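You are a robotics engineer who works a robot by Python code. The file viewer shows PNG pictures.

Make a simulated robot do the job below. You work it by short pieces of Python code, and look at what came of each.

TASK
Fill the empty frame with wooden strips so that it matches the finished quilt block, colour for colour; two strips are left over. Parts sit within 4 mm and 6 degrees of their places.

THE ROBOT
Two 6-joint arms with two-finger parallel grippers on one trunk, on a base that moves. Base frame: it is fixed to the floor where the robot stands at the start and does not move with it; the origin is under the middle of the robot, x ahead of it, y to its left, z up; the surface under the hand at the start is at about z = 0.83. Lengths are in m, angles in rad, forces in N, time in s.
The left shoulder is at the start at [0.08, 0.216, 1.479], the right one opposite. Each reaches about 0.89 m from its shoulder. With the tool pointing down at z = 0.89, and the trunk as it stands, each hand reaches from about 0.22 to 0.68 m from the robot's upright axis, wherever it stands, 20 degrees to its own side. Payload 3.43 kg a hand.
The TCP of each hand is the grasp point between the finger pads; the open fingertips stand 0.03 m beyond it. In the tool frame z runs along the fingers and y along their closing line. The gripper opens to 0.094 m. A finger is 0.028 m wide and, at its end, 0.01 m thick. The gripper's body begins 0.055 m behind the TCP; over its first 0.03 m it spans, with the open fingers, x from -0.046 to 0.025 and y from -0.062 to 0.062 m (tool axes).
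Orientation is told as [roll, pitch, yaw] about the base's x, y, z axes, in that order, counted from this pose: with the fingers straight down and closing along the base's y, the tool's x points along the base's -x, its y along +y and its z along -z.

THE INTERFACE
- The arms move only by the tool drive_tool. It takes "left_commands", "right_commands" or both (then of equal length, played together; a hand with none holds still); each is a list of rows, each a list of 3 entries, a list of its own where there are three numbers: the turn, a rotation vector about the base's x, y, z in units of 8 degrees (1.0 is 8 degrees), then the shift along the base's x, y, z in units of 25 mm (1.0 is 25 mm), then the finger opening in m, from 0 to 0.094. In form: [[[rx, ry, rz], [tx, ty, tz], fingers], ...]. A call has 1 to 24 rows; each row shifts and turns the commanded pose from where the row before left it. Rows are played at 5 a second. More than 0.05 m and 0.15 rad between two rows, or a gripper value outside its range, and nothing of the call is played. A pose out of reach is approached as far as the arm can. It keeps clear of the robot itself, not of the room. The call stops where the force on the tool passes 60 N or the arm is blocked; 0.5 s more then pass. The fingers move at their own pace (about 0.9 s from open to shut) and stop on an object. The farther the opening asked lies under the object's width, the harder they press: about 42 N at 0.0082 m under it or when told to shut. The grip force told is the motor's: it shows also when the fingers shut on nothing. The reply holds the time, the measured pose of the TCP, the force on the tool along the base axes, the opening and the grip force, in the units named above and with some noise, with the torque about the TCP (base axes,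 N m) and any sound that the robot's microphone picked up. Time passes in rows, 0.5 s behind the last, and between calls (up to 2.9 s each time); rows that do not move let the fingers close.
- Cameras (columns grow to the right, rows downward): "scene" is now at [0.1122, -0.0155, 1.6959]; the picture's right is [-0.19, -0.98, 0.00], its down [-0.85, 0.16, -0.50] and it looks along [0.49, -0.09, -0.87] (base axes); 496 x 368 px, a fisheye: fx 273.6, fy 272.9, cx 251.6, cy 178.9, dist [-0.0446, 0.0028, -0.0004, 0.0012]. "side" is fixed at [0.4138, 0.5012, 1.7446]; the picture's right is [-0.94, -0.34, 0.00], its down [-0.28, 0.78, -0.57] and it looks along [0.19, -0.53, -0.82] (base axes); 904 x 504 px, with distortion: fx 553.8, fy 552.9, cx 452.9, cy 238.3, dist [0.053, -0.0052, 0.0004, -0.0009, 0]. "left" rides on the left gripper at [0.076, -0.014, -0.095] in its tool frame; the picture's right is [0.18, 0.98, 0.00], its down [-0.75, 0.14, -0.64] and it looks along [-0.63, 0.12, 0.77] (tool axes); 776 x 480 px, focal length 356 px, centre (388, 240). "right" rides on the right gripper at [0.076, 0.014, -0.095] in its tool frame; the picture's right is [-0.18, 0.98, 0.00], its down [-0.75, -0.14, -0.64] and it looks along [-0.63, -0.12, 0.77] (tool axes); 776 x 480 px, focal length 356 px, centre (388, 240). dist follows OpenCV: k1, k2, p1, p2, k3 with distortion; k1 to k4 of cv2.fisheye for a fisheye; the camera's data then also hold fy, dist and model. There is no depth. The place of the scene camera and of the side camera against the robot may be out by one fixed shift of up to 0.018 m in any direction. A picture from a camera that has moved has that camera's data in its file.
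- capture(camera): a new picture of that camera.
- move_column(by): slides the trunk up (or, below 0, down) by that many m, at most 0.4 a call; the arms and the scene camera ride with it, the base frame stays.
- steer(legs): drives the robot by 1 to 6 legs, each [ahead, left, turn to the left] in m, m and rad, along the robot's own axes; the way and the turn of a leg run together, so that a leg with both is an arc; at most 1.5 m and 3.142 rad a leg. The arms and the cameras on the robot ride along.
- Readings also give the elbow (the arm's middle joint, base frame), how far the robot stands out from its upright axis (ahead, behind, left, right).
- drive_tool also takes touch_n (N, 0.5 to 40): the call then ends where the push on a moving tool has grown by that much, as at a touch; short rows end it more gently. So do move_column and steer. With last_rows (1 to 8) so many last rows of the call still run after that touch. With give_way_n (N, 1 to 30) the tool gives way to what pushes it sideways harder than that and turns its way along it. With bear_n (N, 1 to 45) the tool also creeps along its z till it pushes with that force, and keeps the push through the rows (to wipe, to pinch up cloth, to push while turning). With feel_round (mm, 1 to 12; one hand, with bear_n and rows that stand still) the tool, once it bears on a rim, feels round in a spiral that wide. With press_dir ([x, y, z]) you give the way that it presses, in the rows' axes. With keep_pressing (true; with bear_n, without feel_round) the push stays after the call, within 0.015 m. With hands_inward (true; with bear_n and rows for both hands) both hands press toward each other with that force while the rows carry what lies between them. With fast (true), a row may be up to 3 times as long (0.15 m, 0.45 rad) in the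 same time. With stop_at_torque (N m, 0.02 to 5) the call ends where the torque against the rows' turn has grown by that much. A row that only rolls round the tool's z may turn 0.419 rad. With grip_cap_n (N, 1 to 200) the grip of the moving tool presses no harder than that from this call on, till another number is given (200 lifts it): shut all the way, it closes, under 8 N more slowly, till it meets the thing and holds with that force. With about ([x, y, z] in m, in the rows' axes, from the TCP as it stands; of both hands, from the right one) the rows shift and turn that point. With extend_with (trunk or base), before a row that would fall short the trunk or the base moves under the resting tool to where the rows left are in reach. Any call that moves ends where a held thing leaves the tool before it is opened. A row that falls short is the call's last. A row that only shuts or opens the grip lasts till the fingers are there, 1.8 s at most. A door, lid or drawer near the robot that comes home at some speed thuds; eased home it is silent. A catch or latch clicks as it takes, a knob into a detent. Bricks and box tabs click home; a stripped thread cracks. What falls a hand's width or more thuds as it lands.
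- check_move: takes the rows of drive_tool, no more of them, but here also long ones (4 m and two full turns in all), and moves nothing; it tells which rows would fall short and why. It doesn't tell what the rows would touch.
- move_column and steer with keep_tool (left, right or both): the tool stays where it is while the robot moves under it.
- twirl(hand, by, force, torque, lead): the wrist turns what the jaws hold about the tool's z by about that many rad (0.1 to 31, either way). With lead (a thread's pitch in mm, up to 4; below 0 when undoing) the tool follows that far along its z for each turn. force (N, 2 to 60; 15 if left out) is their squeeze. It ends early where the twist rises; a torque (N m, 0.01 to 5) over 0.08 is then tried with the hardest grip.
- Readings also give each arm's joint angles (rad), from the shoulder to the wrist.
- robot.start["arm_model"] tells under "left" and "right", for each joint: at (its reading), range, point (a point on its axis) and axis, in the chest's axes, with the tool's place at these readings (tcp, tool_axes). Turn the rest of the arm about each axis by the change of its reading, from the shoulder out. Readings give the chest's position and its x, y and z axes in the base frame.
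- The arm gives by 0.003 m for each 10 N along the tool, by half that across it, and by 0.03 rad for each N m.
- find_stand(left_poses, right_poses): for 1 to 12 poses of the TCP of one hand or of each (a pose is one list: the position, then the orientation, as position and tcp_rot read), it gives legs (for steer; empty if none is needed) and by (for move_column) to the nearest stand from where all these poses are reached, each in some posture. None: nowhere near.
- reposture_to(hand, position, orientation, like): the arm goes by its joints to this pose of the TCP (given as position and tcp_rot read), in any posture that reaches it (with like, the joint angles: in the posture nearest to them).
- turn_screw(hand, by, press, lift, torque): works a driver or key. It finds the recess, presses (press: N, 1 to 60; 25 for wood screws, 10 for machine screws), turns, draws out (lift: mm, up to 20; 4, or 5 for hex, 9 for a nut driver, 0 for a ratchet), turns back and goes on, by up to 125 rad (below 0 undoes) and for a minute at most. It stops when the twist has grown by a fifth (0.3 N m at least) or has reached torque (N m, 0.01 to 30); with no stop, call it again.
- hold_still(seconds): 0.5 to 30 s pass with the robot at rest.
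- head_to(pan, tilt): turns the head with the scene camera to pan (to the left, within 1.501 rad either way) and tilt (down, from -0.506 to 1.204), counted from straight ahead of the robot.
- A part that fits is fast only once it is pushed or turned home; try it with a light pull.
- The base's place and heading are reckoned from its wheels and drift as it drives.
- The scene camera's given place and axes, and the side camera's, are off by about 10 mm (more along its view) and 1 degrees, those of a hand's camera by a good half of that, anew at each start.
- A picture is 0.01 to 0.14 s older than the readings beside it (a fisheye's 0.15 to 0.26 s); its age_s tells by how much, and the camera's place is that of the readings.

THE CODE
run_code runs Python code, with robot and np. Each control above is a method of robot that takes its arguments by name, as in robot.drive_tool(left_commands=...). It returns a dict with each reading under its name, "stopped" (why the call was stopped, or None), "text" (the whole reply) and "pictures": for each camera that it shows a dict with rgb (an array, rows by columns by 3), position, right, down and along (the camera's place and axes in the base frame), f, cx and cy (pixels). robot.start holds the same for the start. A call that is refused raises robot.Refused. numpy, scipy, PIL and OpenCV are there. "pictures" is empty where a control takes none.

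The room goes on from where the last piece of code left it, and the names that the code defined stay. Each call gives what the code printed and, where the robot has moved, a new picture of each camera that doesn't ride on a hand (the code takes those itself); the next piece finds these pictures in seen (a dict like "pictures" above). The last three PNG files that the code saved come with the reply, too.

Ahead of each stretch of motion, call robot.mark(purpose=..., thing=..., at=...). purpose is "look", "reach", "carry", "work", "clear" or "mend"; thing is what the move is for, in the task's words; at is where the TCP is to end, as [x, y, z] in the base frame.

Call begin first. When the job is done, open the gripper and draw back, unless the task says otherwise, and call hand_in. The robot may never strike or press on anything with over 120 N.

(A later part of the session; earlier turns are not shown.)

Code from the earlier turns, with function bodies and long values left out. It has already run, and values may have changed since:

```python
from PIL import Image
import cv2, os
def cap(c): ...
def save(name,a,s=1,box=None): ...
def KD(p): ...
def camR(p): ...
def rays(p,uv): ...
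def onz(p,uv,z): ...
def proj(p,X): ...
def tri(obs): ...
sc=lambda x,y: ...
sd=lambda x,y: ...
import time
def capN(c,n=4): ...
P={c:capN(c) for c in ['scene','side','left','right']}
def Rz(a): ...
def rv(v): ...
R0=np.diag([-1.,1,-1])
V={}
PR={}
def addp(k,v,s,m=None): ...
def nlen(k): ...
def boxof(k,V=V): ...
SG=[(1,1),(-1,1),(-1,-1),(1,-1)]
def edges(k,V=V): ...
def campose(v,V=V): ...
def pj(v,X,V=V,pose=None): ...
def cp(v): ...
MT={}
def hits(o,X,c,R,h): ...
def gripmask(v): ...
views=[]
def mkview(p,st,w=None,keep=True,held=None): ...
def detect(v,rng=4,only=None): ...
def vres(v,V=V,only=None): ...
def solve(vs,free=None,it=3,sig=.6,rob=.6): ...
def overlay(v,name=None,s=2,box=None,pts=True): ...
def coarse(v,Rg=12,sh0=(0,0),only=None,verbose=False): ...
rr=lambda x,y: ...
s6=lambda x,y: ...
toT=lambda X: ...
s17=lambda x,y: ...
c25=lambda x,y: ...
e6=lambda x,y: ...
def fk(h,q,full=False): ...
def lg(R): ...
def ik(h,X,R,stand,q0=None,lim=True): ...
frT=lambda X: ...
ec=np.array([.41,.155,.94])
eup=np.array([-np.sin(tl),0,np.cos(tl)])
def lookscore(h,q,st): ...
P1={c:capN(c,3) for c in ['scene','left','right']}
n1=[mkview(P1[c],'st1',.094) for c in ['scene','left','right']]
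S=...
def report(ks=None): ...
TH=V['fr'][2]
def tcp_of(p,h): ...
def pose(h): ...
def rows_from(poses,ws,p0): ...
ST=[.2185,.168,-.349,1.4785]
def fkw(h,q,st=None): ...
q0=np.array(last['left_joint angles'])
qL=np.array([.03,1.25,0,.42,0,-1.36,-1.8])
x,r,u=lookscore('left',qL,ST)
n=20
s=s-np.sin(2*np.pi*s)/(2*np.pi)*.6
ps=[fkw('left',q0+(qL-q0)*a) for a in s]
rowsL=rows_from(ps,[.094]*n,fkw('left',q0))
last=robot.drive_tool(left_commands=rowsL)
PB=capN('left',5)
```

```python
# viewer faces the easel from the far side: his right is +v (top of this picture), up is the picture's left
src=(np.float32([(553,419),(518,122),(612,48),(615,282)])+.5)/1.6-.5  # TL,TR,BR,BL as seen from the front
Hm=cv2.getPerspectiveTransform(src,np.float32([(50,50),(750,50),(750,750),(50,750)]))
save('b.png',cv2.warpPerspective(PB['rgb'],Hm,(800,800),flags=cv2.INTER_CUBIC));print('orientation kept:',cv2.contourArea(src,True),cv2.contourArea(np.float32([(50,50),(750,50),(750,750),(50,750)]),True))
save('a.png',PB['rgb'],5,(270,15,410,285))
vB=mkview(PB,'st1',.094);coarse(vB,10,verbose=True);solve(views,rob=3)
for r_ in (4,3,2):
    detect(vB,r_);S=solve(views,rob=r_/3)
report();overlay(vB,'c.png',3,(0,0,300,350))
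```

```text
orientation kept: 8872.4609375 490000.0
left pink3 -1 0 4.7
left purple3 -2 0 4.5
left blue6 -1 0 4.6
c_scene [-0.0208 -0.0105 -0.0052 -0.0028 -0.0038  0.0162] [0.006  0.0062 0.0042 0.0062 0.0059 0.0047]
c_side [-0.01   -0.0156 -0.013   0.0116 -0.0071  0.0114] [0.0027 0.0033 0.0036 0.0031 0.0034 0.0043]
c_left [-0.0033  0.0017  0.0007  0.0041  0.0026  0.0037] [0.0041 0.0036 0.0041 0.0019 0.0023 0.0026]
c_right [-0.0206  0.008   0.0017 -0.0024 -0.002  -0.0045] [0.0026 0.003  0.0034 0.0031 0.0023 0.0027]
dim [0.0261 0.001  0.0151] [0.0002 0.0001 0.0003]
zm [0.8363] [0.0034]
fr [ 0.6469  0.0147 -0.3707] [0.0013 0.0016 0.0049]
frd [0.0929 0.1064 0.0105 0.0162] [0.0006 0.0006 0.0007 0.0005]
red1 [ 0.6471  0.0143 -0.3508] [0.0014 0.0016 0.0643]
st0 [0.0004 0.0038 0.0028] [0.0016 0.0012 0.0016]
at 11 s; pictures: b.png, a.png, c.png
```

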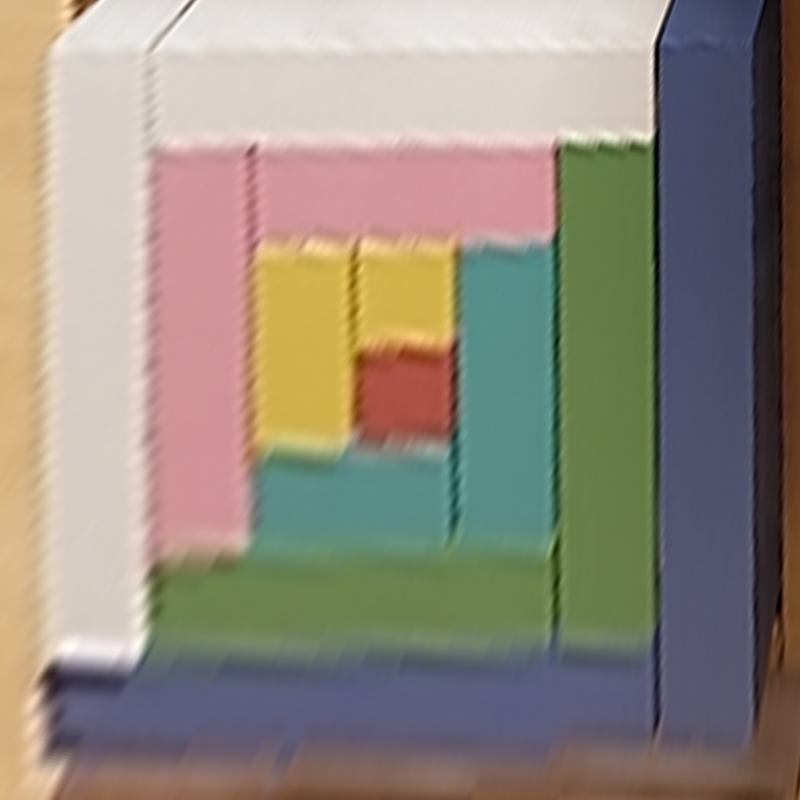

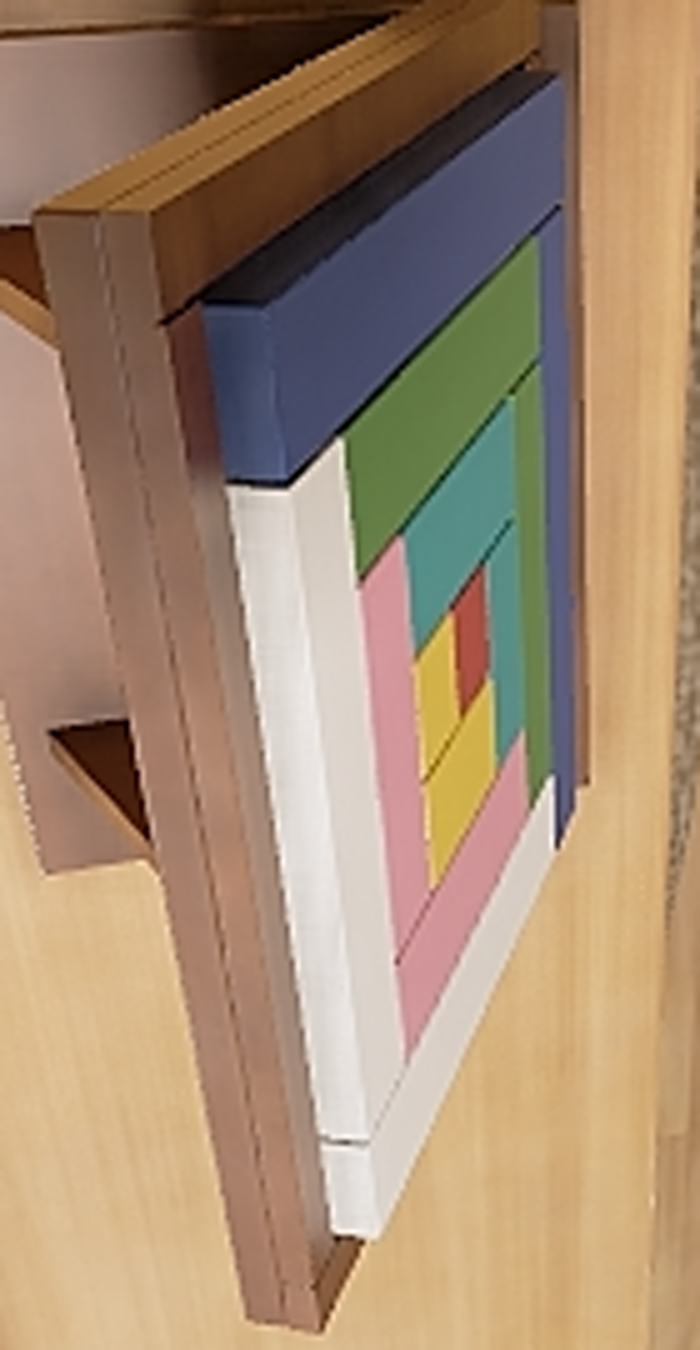

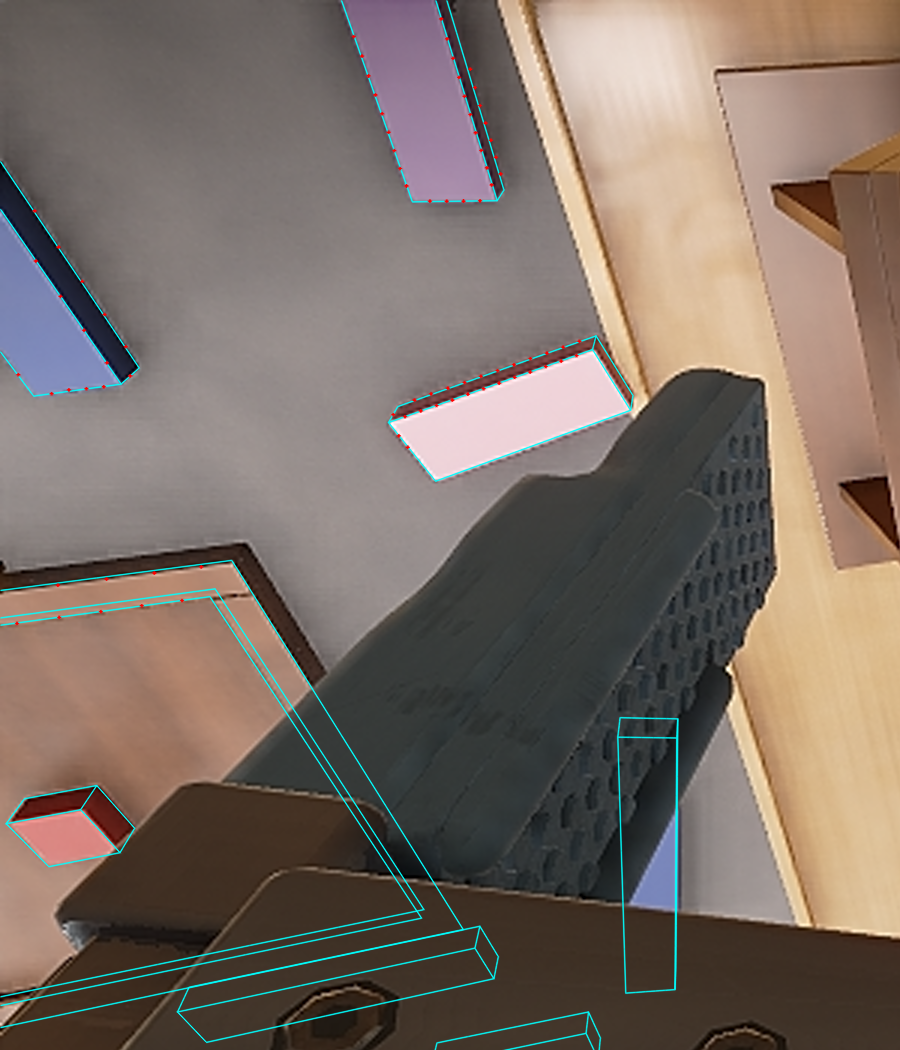

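```python
TH=V['fr'][2];F0=np.r_[V['fr'][:2],0]
# cell (u ahead, v left) and direction of each strip in the frame
PLAN={'yellow1':(1,0,90),'yellow2':(.5,1,0),'teal2':(-1,.5,90),'teal3':(0,-1,0),'pink3':(2,0,90),'pink4':(.5,2,0),'green4':(-2,.5,90),'green5':(0,-2,0),'white5':(3,0,90),'white6':(.5,3,0),'blue6':(-3,.5,90),'blue7':(0,-3,0)}
def near(a,ref,per=np.pi): return a+per*np.round((ref-a)/per)
WID={'left':.094,'right':.094}
def jpath(h,X,yaw,n):
    q0=np.array(last[h+'_joint angles']);q1,e=ik(h,X,Rz(yaw)@R0,ST);print(h,q1,e)
    s=np.arange(1,n+1)/n;s=s-np.sin(2*np.pi*s)/(2*np.pi)*.6
    return [fkw(h,q0+(q1-q0)*a) for a in s],fkw(h,q0)
n=19
XL=np.r_[V['teal2'][:2],1.003];XR=np.r_[V['yellow1'][:2],1.003]
pl,p0l=jpath('left',XL,near(V['teal2'][2]+np.pi/2,TH),n);pr_,p0r=jpath('right',XR,near(V['yellow1'][2],TH,np.pi/2),n)
print(np.array([toT(p[0]) for p in pl]))
rl=rows_from(pl,[.075]*n,p0l);rr_=rows_from(pr_,[.05]*n,p0r)
print([(max(np.linalg.norm(r[0])*np.radians(8) for r in q),max(np.linalg.norm(r[1])*.025 for r in q)) for q in (rl,rr_)])
c=robot.check_move(left_commands=rl,right_commands=rr_);print(c['text'])
if c['text']=='every row is in reach':
    robot.mark(purpose='reach',thing='yellow square strip',at=XR.tolist())
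    last=robot.drive_tool(left_commands=rl,right_commands=rr_);print(last['text']);WID={'left':.075,'right':.05}
    n2=[mkview(capN(h,3),'st1',WID[h]) for h in ('left','right')]
    Image.fromarray(np.vstack([overlay(v,s=1.6,box=(0,0,776,340)) for v in n2])).save('c.png')
```

```text
left [ 0.2979 -0.1253  0.      2.1087 -0.     -1.9838 -0.6466] 5.079892639951782e-06
right [ 0.3654 -0.0037  0.      1.9816 -0.     -1.978  -0.3054] 2.793516951477743e-08
[[ 0.3526  0.2471  1.1912]
 [ 0.3475  0.2517  1.1812]
 [ 0.3404  0.2573  1.1688]
 [ 0.3303  0.2643  1.1532]
 [ 0.3162  0.2725  1.1345]
 [ 0.2968  0.2817  1.1129]
 [ 0.2714  0.2912  1.0896]
 [ 0.2398  0.3001  1.0662]
 [ 0.2027  0.3076  1.0445]
 [ 0.1614  0.3129  1.026 ]
 [ 0.1183  0.3158  1.0118]
 [ 0.0757  0.3163  1.0023]
 [ 0.036   0.3149  0.997 ]
 [ 0.0011  0.3122  0.9951]
 [-0.0282  0.3091  0.9954]
 [-0.0518  0.306   0.9969]
 [-0.0702  0.3031  0.9989]
 [-0.0849  0.3006  1.0009]
 [-0.0976  0.2983  1.003 ]]
[(np.float64(0.12200656502172659), np.float64(0.04551974188081204)), (np.float64(0.0050507831729317346), np.float64(0.013721079011160925))]
every row is in reach
clock: 15.5
left_position: [0.6645, 0.3283, 1.0028]
left_tcp_rot: [0.002, -0.001, -0.701]
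left_contact_force: [0.0, 0.5, 0.8]
left_ft_torque: [0.03, 0.01, 0.0]
left_grip_width: 0.0752
left_grasp_force: 0.1
left_joint angles: [0.297, -0.126, 0.0, 2.11, 0.0, -1.981, -0.648]
left_elbow: [0.3584, 0.3432, 1.1142]
right_position: [0.479, -0.2857, 1.0041]
right_tcp_rot: [0.002, 0.001, -0.411]
right_contact_force: [-0.2, -0.7, -0.2]
right_ft_torque: [0.02, 0.0, 0.02]
right_grip_width: 0.0494
right_grasp_force: 0.0
right_joint angles: [0.368, -0.002, 0.0, 1.979, 0.002, -1.979, -0.305]
right_elbow: [0.2466, -0.086, 1.1153]
left joints allow a turn about the tool's z of: [2.269, -3.665]
right joints allow a turn about the tool's z of: [3.316, -2.618]
trunk travel left (down, up): [-0.81, 0.03]
robot x, y, heading: [0.2202, 0.1698, -0.352]
stands out: [0.45, 0.377, 0.374, 0.388]
chest position: [0.2179, 0.1673, 1.4794]
chest axes: [[0.9399, -0.3413, -0.0002], [0.3413, 0.9399, 0.0], [0.0002, -0.0001, 1.0]]
head pan, tilt: [-0.188, 1.045]
stops so far: 1
at 15 s; pictures: scene, side, c.png
```

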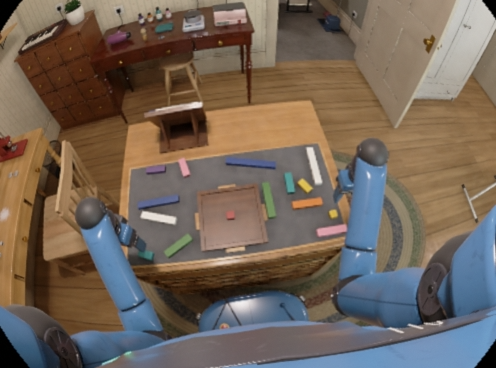

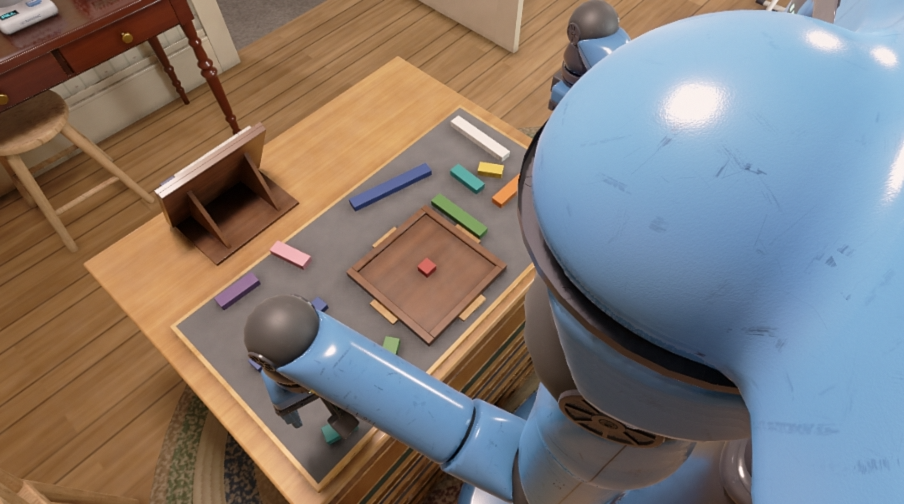

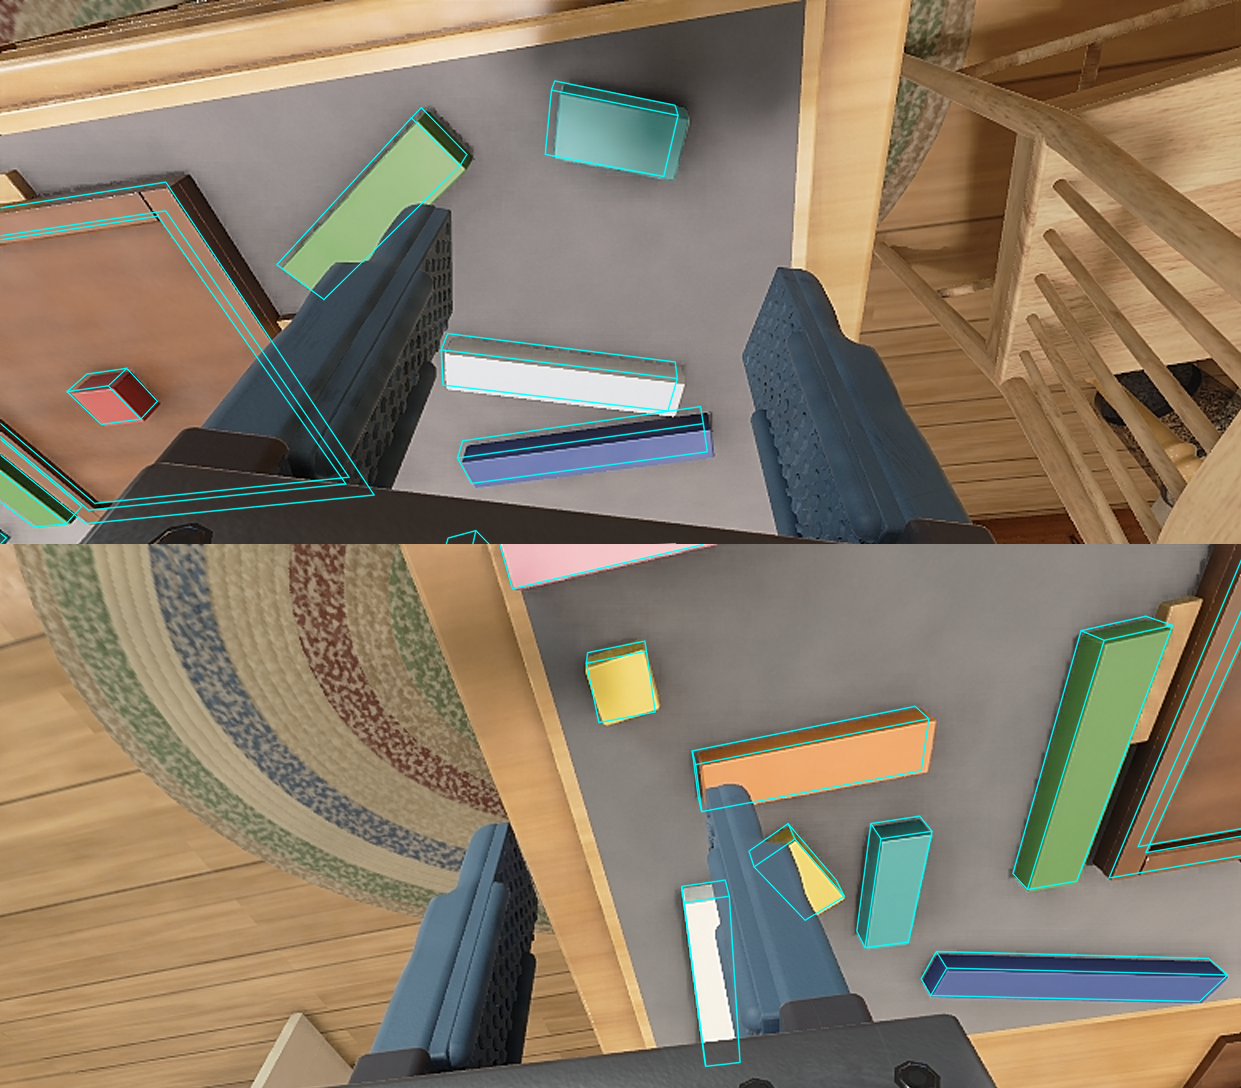

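```python
def fitnew(nv,Rg=8,verbose=False,allv=True):
    global S
    for v in nv: coarse(v,Rg,verbose=verbose)
    solve(views,rob=3,it=2)
    for r_ in (5,3,2):
        for v in nv: detect(v,r_ if v['cam'] in MT else 2)
        S=solve(views,rob=r_/3,it=2)
fitnew(n2,8,True);report()
robot.mark(purpose='reach',thing='yellow square strip',at=(XR-[0,0,.09]).tolist())
last=robot.move_column(by=-.09);print(last['text']);ST[3]-=.09
n3=[mkview(capN(h,3),'st1',WID[h]) for h in ('left','right')]
t=time.time();fitnew(n3,12,True);report();print(time.time()-t)
Image.fromarray(np.vstack([overlay(v,s=1.6,box=(0,0,776,340)) for v in n2])).save('b.png')
Image.fromarray(np.vstack([overlay(v,s=1.6,box=(0,0,776,340)) for v in n3])).save('c.png')
```

```text
left blue6 4 3 4.9
left white5 5 4 4.5
left green4 4 1 5.0
left teal2 6 2 4.5
left red1 3 1 4.4
left fr 0 3 3.9
right white6 0 1 5.4
right teal3 0 2 4.9
right orange4 4 1 4.7
right yellow1 0 1 4.5
right pink4 1 0 5.4
right green5 0 2 4.2
right blue7 1 2 5.4
right fr 1 1 4.4
c_scene [-0.0213 -0.011  -0.0032 -0.0048 -0.0044  0.0189] [0.0059 0.006  0.0029 0.0058 0.0057 0.0035]
c_side [-0.0107 -0.0141 -0.0118  0.0107 -0.0075  0.0136] [0.0022 0.0024 0.0022 0.0025 0.0027 0.0028]
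c_left [-0.006  -0.0045 -0.002   0.0032  0.0013  0.006 ] [0.0026 0.0018 0.0019 0.001  0.0018 0.0023]
c_right [-0.021   0.0069  0.0023  0.0018 -0.0025 -0.0069] [0.002  0.0019 0.002  0.0016 0.0018 0.0024]
dim [0.0259 0.0011 0.0149] [0.0001 0.0001 0.0002]
zm [0.8403] [0.0028]
fr [ 0.6475  0.0169 -0.3722] [0.0008 0.001  0.0031]
frd [0.0923 0.1054 0.0097 0.0162] [0.0003 0.0003 0.0005 0.0004]
red1 [ 0.6476  0.0167 -0.3607] [0.0008 0.0011 0.0236]
st0 [0.0027 0.0043 0.0023] [0.0008 0.0007 0.0013]
clock: 17.1
left_position: [0.6644, 0.3289, 0.9121]
left_tcp_rot: [0.001, -0.003, -0.702]
left_contact_force: [-0.5, -0.5, 0.5]
left_ft_torque: [0.01, 0.0, 0.03]
left_grip_width: 0.0752
left_grasp_force: 0.0
left_joint angles: [0.297, -0.126, 0.0, 2.108, 0.0, -1.981, -0.649]
left_elbow: [0.3582, 0.344, 1.0251]
right_position: [0.4791, -0.2857, 0.9129]
right_tcp_rot: [0.002, 0.001, -0.411]
right_contact_force: [-0.3, 0.5, 0.6]
right_ft_torque: [-0.01, -0.01, -0.01]
right_grip_width: 0.0494
right_grasp_force: 0.1
right_joint angles: [0.367, -0.002, 0.0, 1.981, 0.002, -1.981, -0.305]
right_elbow: [0.2452, -0.082, 1.0263]
trunk travel left (down, up): [-0.72, 0.12]
robot x, y, heading: [0.2202, 0.1698, -0.352]
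stands out: [0.45, 0.377, 0.374, 0.388]
chest position: [0.2189, 0.1685, 1.3882]
chest axes: [[0.94, -0.3413, 0.0], [0.3413, 0.94, 0.0], [0.0, 0.0, 1.0]]
head pan, tilt: [-0.188, 1.045]
stops so far: 1
left white5 -2 -1 3.8
left teal2 -4 0 3.3
right teal3 2 1 4.6
right orange4 2 0 5.0
right yellow1 1 0 4.7
right pink4 1 0 5.3
right green5 2 0 4.2
c_scene [-0.0209 -0.0111 -0.0038 -0.0042 -0.0045  0.0168] [0.0058 0.0059 0.0028 0.0058 0.0057 0.0034]
c_side [-0.0104 -0.0152 -0.0123  0.0121 -0.008   0.0117] [0.0022 0.0023 0.0021 0.0024 0.0027 0.0027]
c_left [-0.0091 -0.0054 -0.0033  0.004   0.0005  0.0051] [0.0023 0.0017 0.0016 0.0009 0.0017 0.0022]
c_right [-0.0219  0.0077  0.0021  0.0008 -0.0021 -0.0076] [0.0016 0.0018 0.0018 0.0014 0.0017 0.0024]
dim [0.0259 0.0011 0.0149] [0.0001 0.0001 0.0001]
zm [0.8413] [0.0027]
fr [ 0.647   0.0166 -0.3713] [0.0007 0.0009 0.0029]
frd [0.0924 0.1055 0.0099 0.0163] [0.0003 0.0003 0.0005 0.0003]
red1 [ 0.6471  0.0164 -0.3613] [0.0007 0.001  0.0236]
st0 [0.0023 0.0044 0.0022] [0.0007 0.0006 0.0013]
1.1793432235717773
at 17 s; pictures: scene, side, b.png, c.png
```

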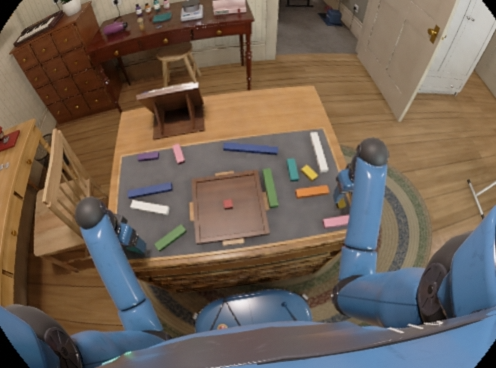

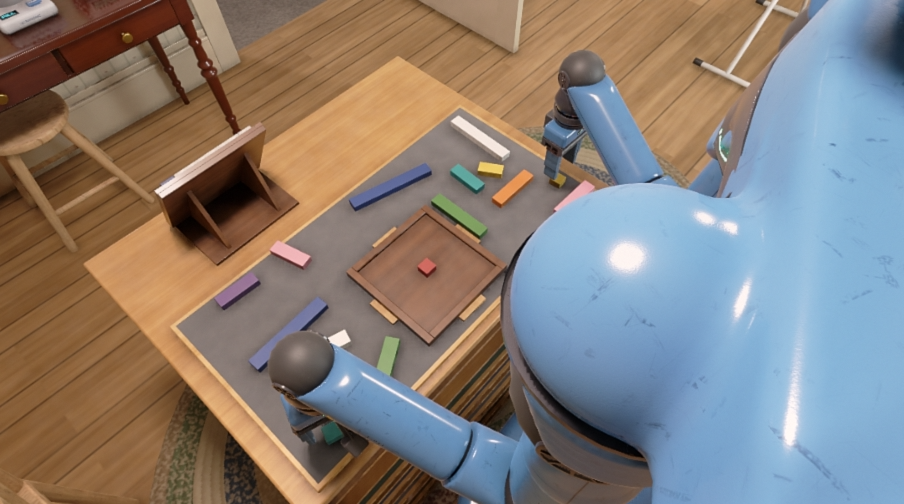

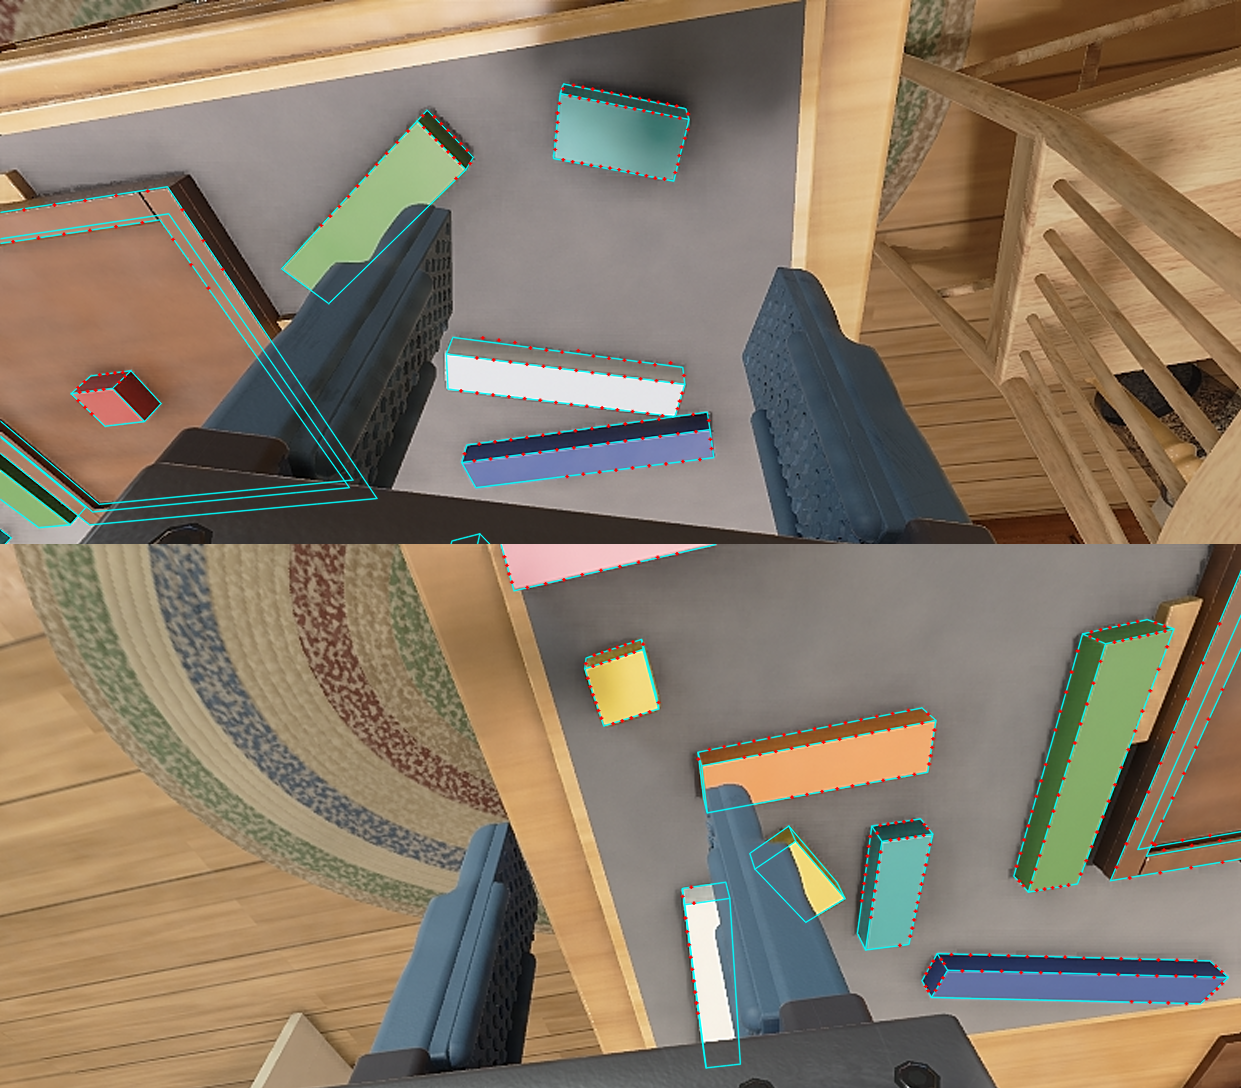

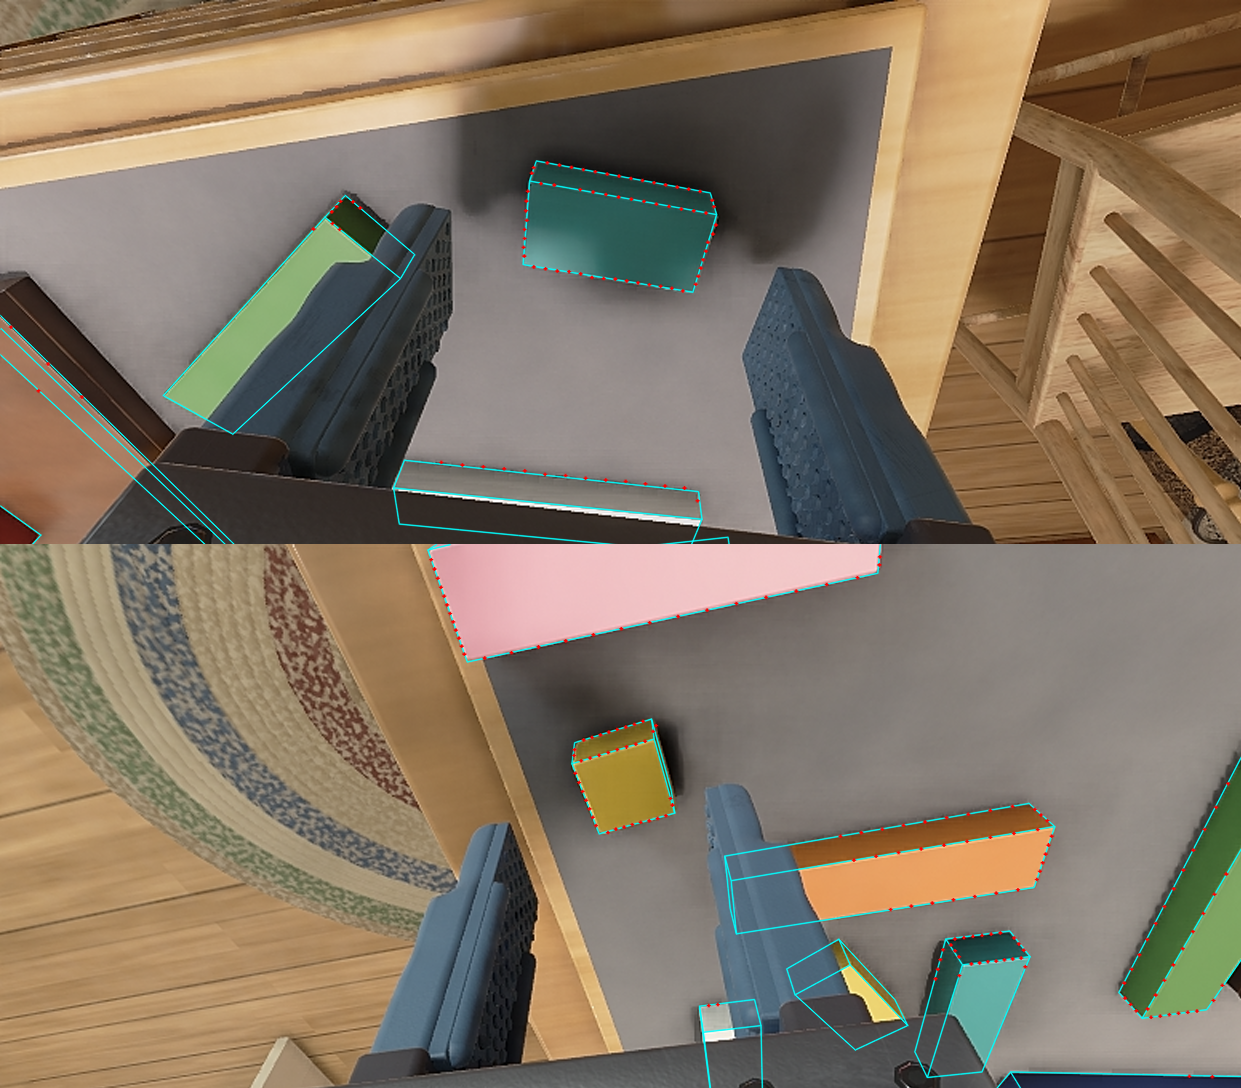

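```python
def toolpose(h):
    t,M=MT[h];c=V['c_'+h];return t+M@c[3:6],M@rv(c[:3])
def tipcrop(v,sg,s=6,hw=50):
    ps=toolpose(v['cam']);w=v['w']/2*sg;c=pj(v,[[0,w,.028]],pose=ps)[0].astype(int);x0,y0=c[0]-hw,c[1]-hw
    a=cv2.resize(v['p']['rgb'][y0:y0+2*hw,x0:x0+2*hw],None,fx=s,fy=s,interpolation=cv2.INTER_CUBIC);a=(255*(a/255.)**.7).astype(np.uint8)
    for x in (-.014,0,.014):
        for z in (.03,.02,.01):
            u=(pj(v,[[x,w,z]],pose=ps)[0]-[x0,y0]+.5)*s-.5;cv2.circle(a,tuple(u.round().astype(int).tolist()),2,(255,0,0),-1)
    print(v['cam'],v['w'],sg,x0,y0);return a
n3[0]['w']=n2[0]['w']=.0752;n3[1]['w']=n2[1]['w']=.0494
save('a.png',np.vstack([np.hstack([tipcrop(v,-1),tipcrop(v,1)]) for v in (vB,n3[0])]))
save('b.png',np.vstack([np.hstack([tipcrop(v,-1),tipcrop(v,1)]) for v in (n1[2],n3[1])]))
```

```text
left 0.094 -1 206 112
left 0.094 1 444 151
left 0.0752 -1 231 116
left 0.0752 1 422 148
right 0.094 -1 227 155
right 0.094 1 445 121
right 0.0494 -1 276 148
right 0.0494 1 391 129
at 17 s; pictures: a.png, b.png
```

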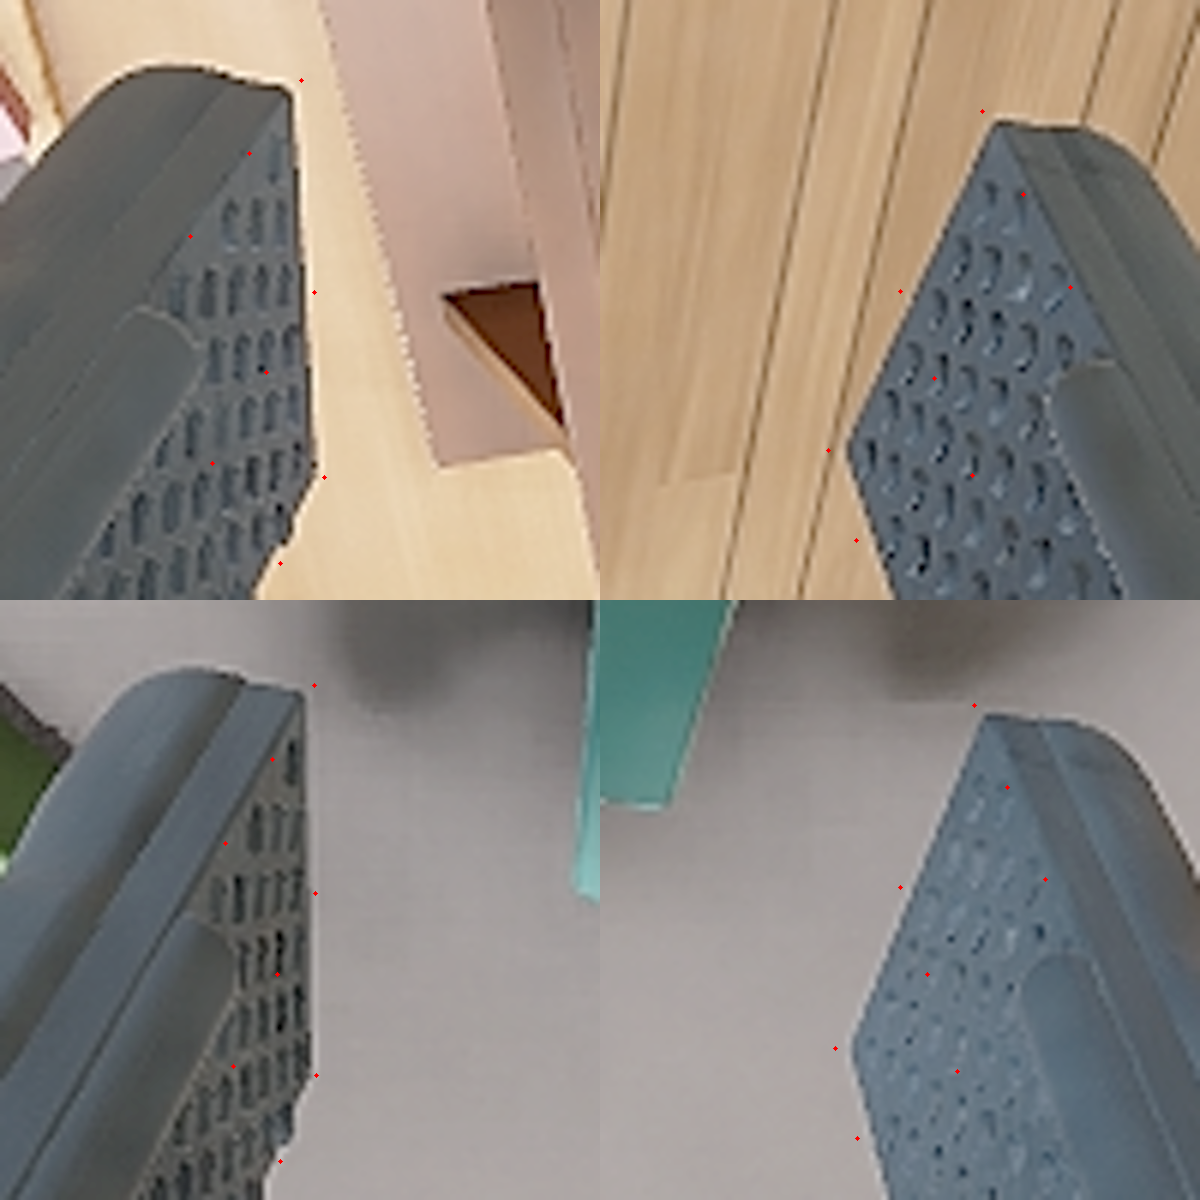

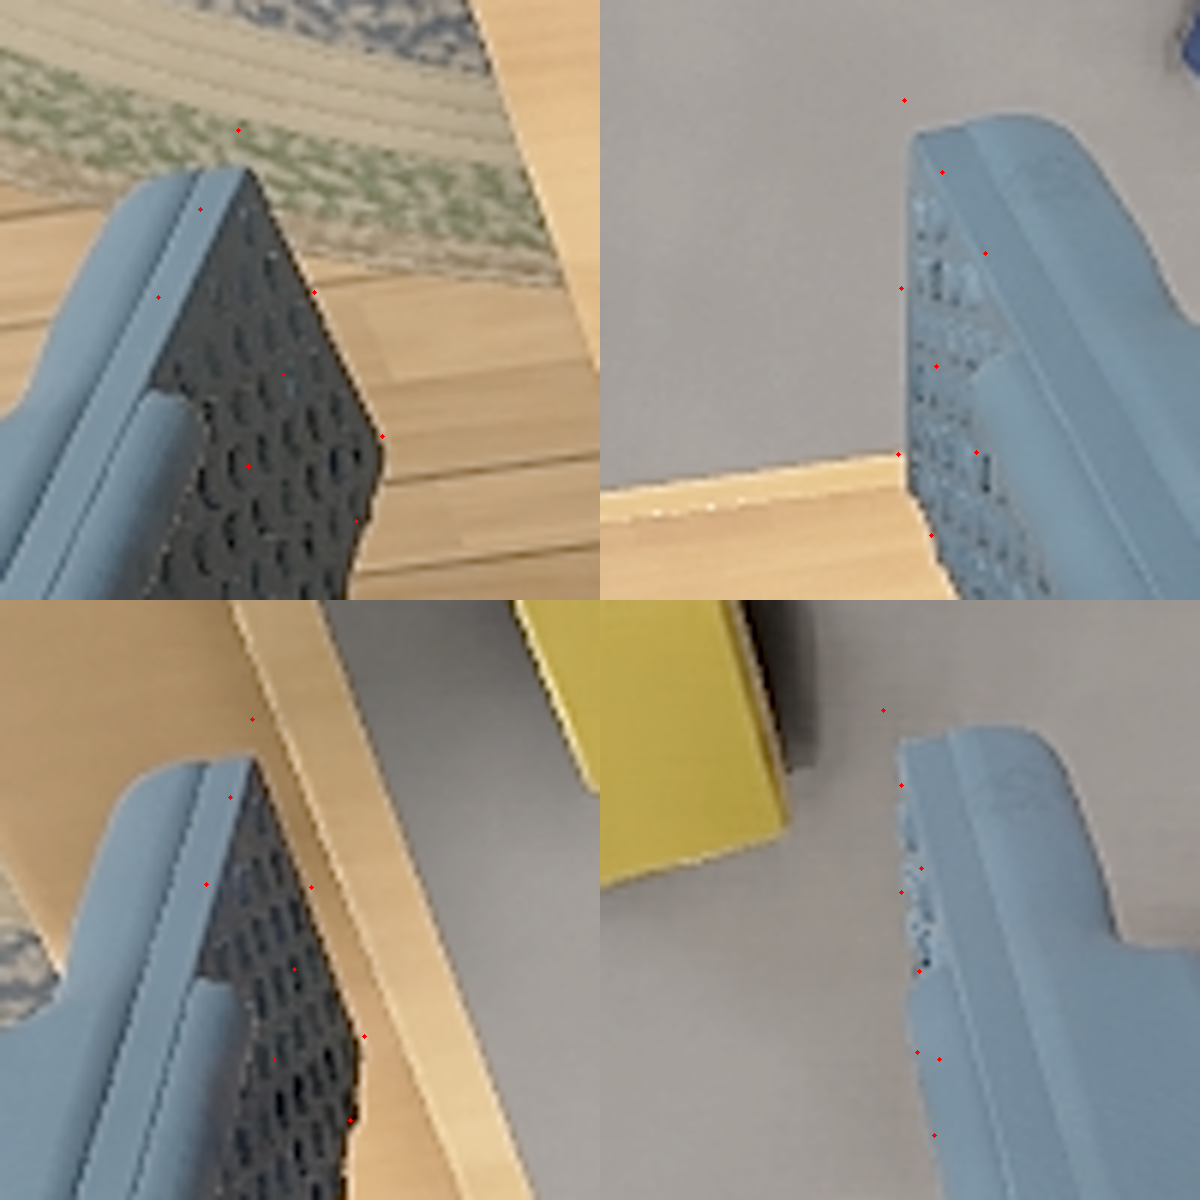

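```python
addp('tip',[.0137,0,.030],[.0005,.0004,.0001])
TP={'left':[(.094,-1,206,112,294,87,318,470),(.094,1,444,151,396,119,246,450),(.0752,-1,231,116,306,93,311,472),(.0752,1,422,148,385,113,251,450)],
'right':[(.094,-1,227,155,247,164,387,455),(.094,1,445,121,312,134,306,487),(.0494,-1,276,148,255,152,364,460),(.0494,1,391,129,297,143,None,None)]}
vres0=vres
def vres(v,V=V,only=None):
    if 'tips' not in v: return vres0(v,V,only)
    T=v['tips'];xh,dy,z=V['tip'];X=np.c_[T[:,0]*xh,T[:,1]*(T[:,2]/2+dy),np.full(len(T),z)]
    return (pj(v,X,pose=toolpose(v['cam']))-T[:,3:5]).ravel()
tv={}
for h in TP:
    T=[]
    for w,sg,x0,y0,a,b,c,d in TP[h]:
        T.append([1,sg,w,x0+(a+.5)/6-.5,y0+(b+.5)/6-.5])
        if c: T.append([-1,sg,w,x0+(c+.5)/6-.5,y0+(d+.5)/6-.5])
    tv[h]=dict(p=P[h],cam=h,id='none',st='st1',tips=np.array(T),obs={'tip':np.zeros(2*len(T))});views.append(tv[h])
for PPO in (0,-.5):
    S=solve(views,it=5,rob=1.);print('PPO',PPO,sum(np.log1p(vres(v)**2).sum() for v in views),sum((((V[k]-PR[k][0])/PR[k][1])**2).sum() for k in V))
    report();report(['tip','yellow1','teal2'])
    for h in tv: print(vres(tv[h]))
for v in views:
    if v['id'] in V: print(v['id'],v['cam'],V[v['id']]*1000,np.median(abs(vres(v))))
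```

```text
PPO 0 131.5895189191408 56.19288503288836
c_scene [-0.0215 -0.0105 -0.0016 -0.0042 -0.0038  0.0174] [0.0057 0.0058 0.0022 0.0057 0.0054 0.0024]
c_side [-0.0107 -0.0134 -0.0105  0.0111 -0.0079  0.0128] [0.0021 0.0019 0.0015 0.0021 0.0024 0.0013]
c_left [-0.0099 -0.0068 -0.0021  0.0038  0.0001  0.0061] [0.0018 0.0012 0.001  0.0002 0.0003 0.0008]
c_right [-0.0226  0.0059  0.0038  0.0006 -0.004  -0.0081] [0.0015 0.0012 0.0011 0.0002 0.0003 0.0009]
dim [0.026  0.0012 0.0149] [0.     0.0001 0.0001]
zm [0.8405] [0.0008]
fr [ 0.6463  0.0167 -0.3743] [0.0005 0.0004 0.0023]
frd [0.0923 0.1055 0.0099 0.0162] [0.0002 0.0002 0.0005 0.0003]
red1 [ 0.6465  0.0165 -0.367 ] [0.0005 0.0006 0.0231]
st0 [0.0023 0.005  0.002 ] [0.0005 0.0005 0.0012]
tip [0.0136 0.0004 0.03  ] [0.0001 0.0002 0.0001]
yellow1 [ 0.4765 -0.281   1.2756] [0.0005 0.0004 0.0079]
teal2 [0.6646 0.3287 0.8704] [0.0004 0.0003 0.0034]
[-0.0399  0.0797 -0.0294  0.8471 -0.1078  0.0086 -0.3789 -0.108   0.1925 -0.1921  0.0339  0.1897  0.2391 -0.0692 -0.1847 -0.3342]
[-0.3799  0.0162 -0.3936  0.2821  0.2516 -0.1308  0.2783 -2.3594  0.2305  0.3251  0.2851 -0.547  -0.47    0.1313]
PPO -0.5 131.17705394162766 53.935226377321776
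c_scene [-0.0199 -0.0124 -0.0014 -0.0043 -0.0042  0.0172] [0.0057 0.0058 0.0022 0.0057 0.0054 0.0024]
c_side [-0.0101 -0.0145 -0.0105  0.0113 -0.0082  0.0126] [0.0021 0.0019 0.0015 0.0021 0.0024 0.0013]
c_left [-0.0088 -0.0073 -0.0021  0.0037  0.      0.0061] [0.0018 0.0012 0.001  0.0002 0.0003 0.0008]
c_right [-0.0214  0.006   0.0039  0.0004 -0.004  -0.0081] [0.0015 0.0012 0.0011 0.0002 0.0003 0.0009]
dim [0.026  0.0012 0.0149] [0.     0.0001 0.0001]
zm [0.8407] [0.0008]
fr [ 0.6463  0.0168 -0.3742] [0.0005 0.0004 0.0023]
frd [0.0923 0.1055 0.0099 0.0162] [0.0002 0.0002 0.0005 0.0003]
red1 [ 0.6465  0.0166 -0.367 ] [0.0005 0.0006 0.0231]
st0 [0.0023 0.005  0.002 ] [0.0005 0.0005 0.0012]
tip [0.0136 0.0004 0.03  ] [0.0001 0.0002 0.0001]
yellow1 [ 0.4765 -0.2808  1.2759] [0.0005 0.0004 0.0079]
teal2 [0.6646 0.3288 0.8702] [0.0004 0.0003 0.0034]
[ 0.0037  0.099  -0.0461  0.8516 -0.0849 -0.013  -0.399  -0.1098  0.2182 -0.1799  0.0044  0.1917  0.2556 -0.0885 -0.2106 -0.3364]
[-0.3569  0.0212 -0.4307  0.2908  0.2735 -0.1298  0.2604 -2.3664  0.2543  0.329   0.2523 -0.5418 -0.4338  0.1309]
v2 right [-0.4911 -0.7358 -1.0753  0.5539 -0.0906  0.4408] 0.11006758794139547
v3 left [ 0.0271 -0.0321 -0.0421 -0.0127 -0.0774  0.0033] 0.10352436511903496
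v5 left [ 0.035   0.6677 -0.0634 -0.3835 -0.2491  0.1057] 0.14769471387137717
v6 right [ 1.0371 -0.4524  0.137  -0.3377  0.2705  0.2506] 0.1923317079343308
v7 left [-0.3328  0.5338  0.1731 -0.0873 -0.2151  0.2024] 0.0850320315556315
v8 left [ 0.0611  0.6961 -0.3575 -0.5177 -0.3952 -0.0172] 0.14298630307469784
v9 right [-0.1281  0.2299  0.4041 -0.0392  0.255  -0.196 ] 0.09964571021792178
v10 left [ 0.2599 -1.3087 -0.1587  0.7222  1.0143 -0.253 ] 0.2609833819394245
v11 right [-0.1984  0.0526  0.3273  0.1927 -0.3182 -0.5237] 0.1163601304609615
at 17 s; pictures: none, as the robot has not moved
```

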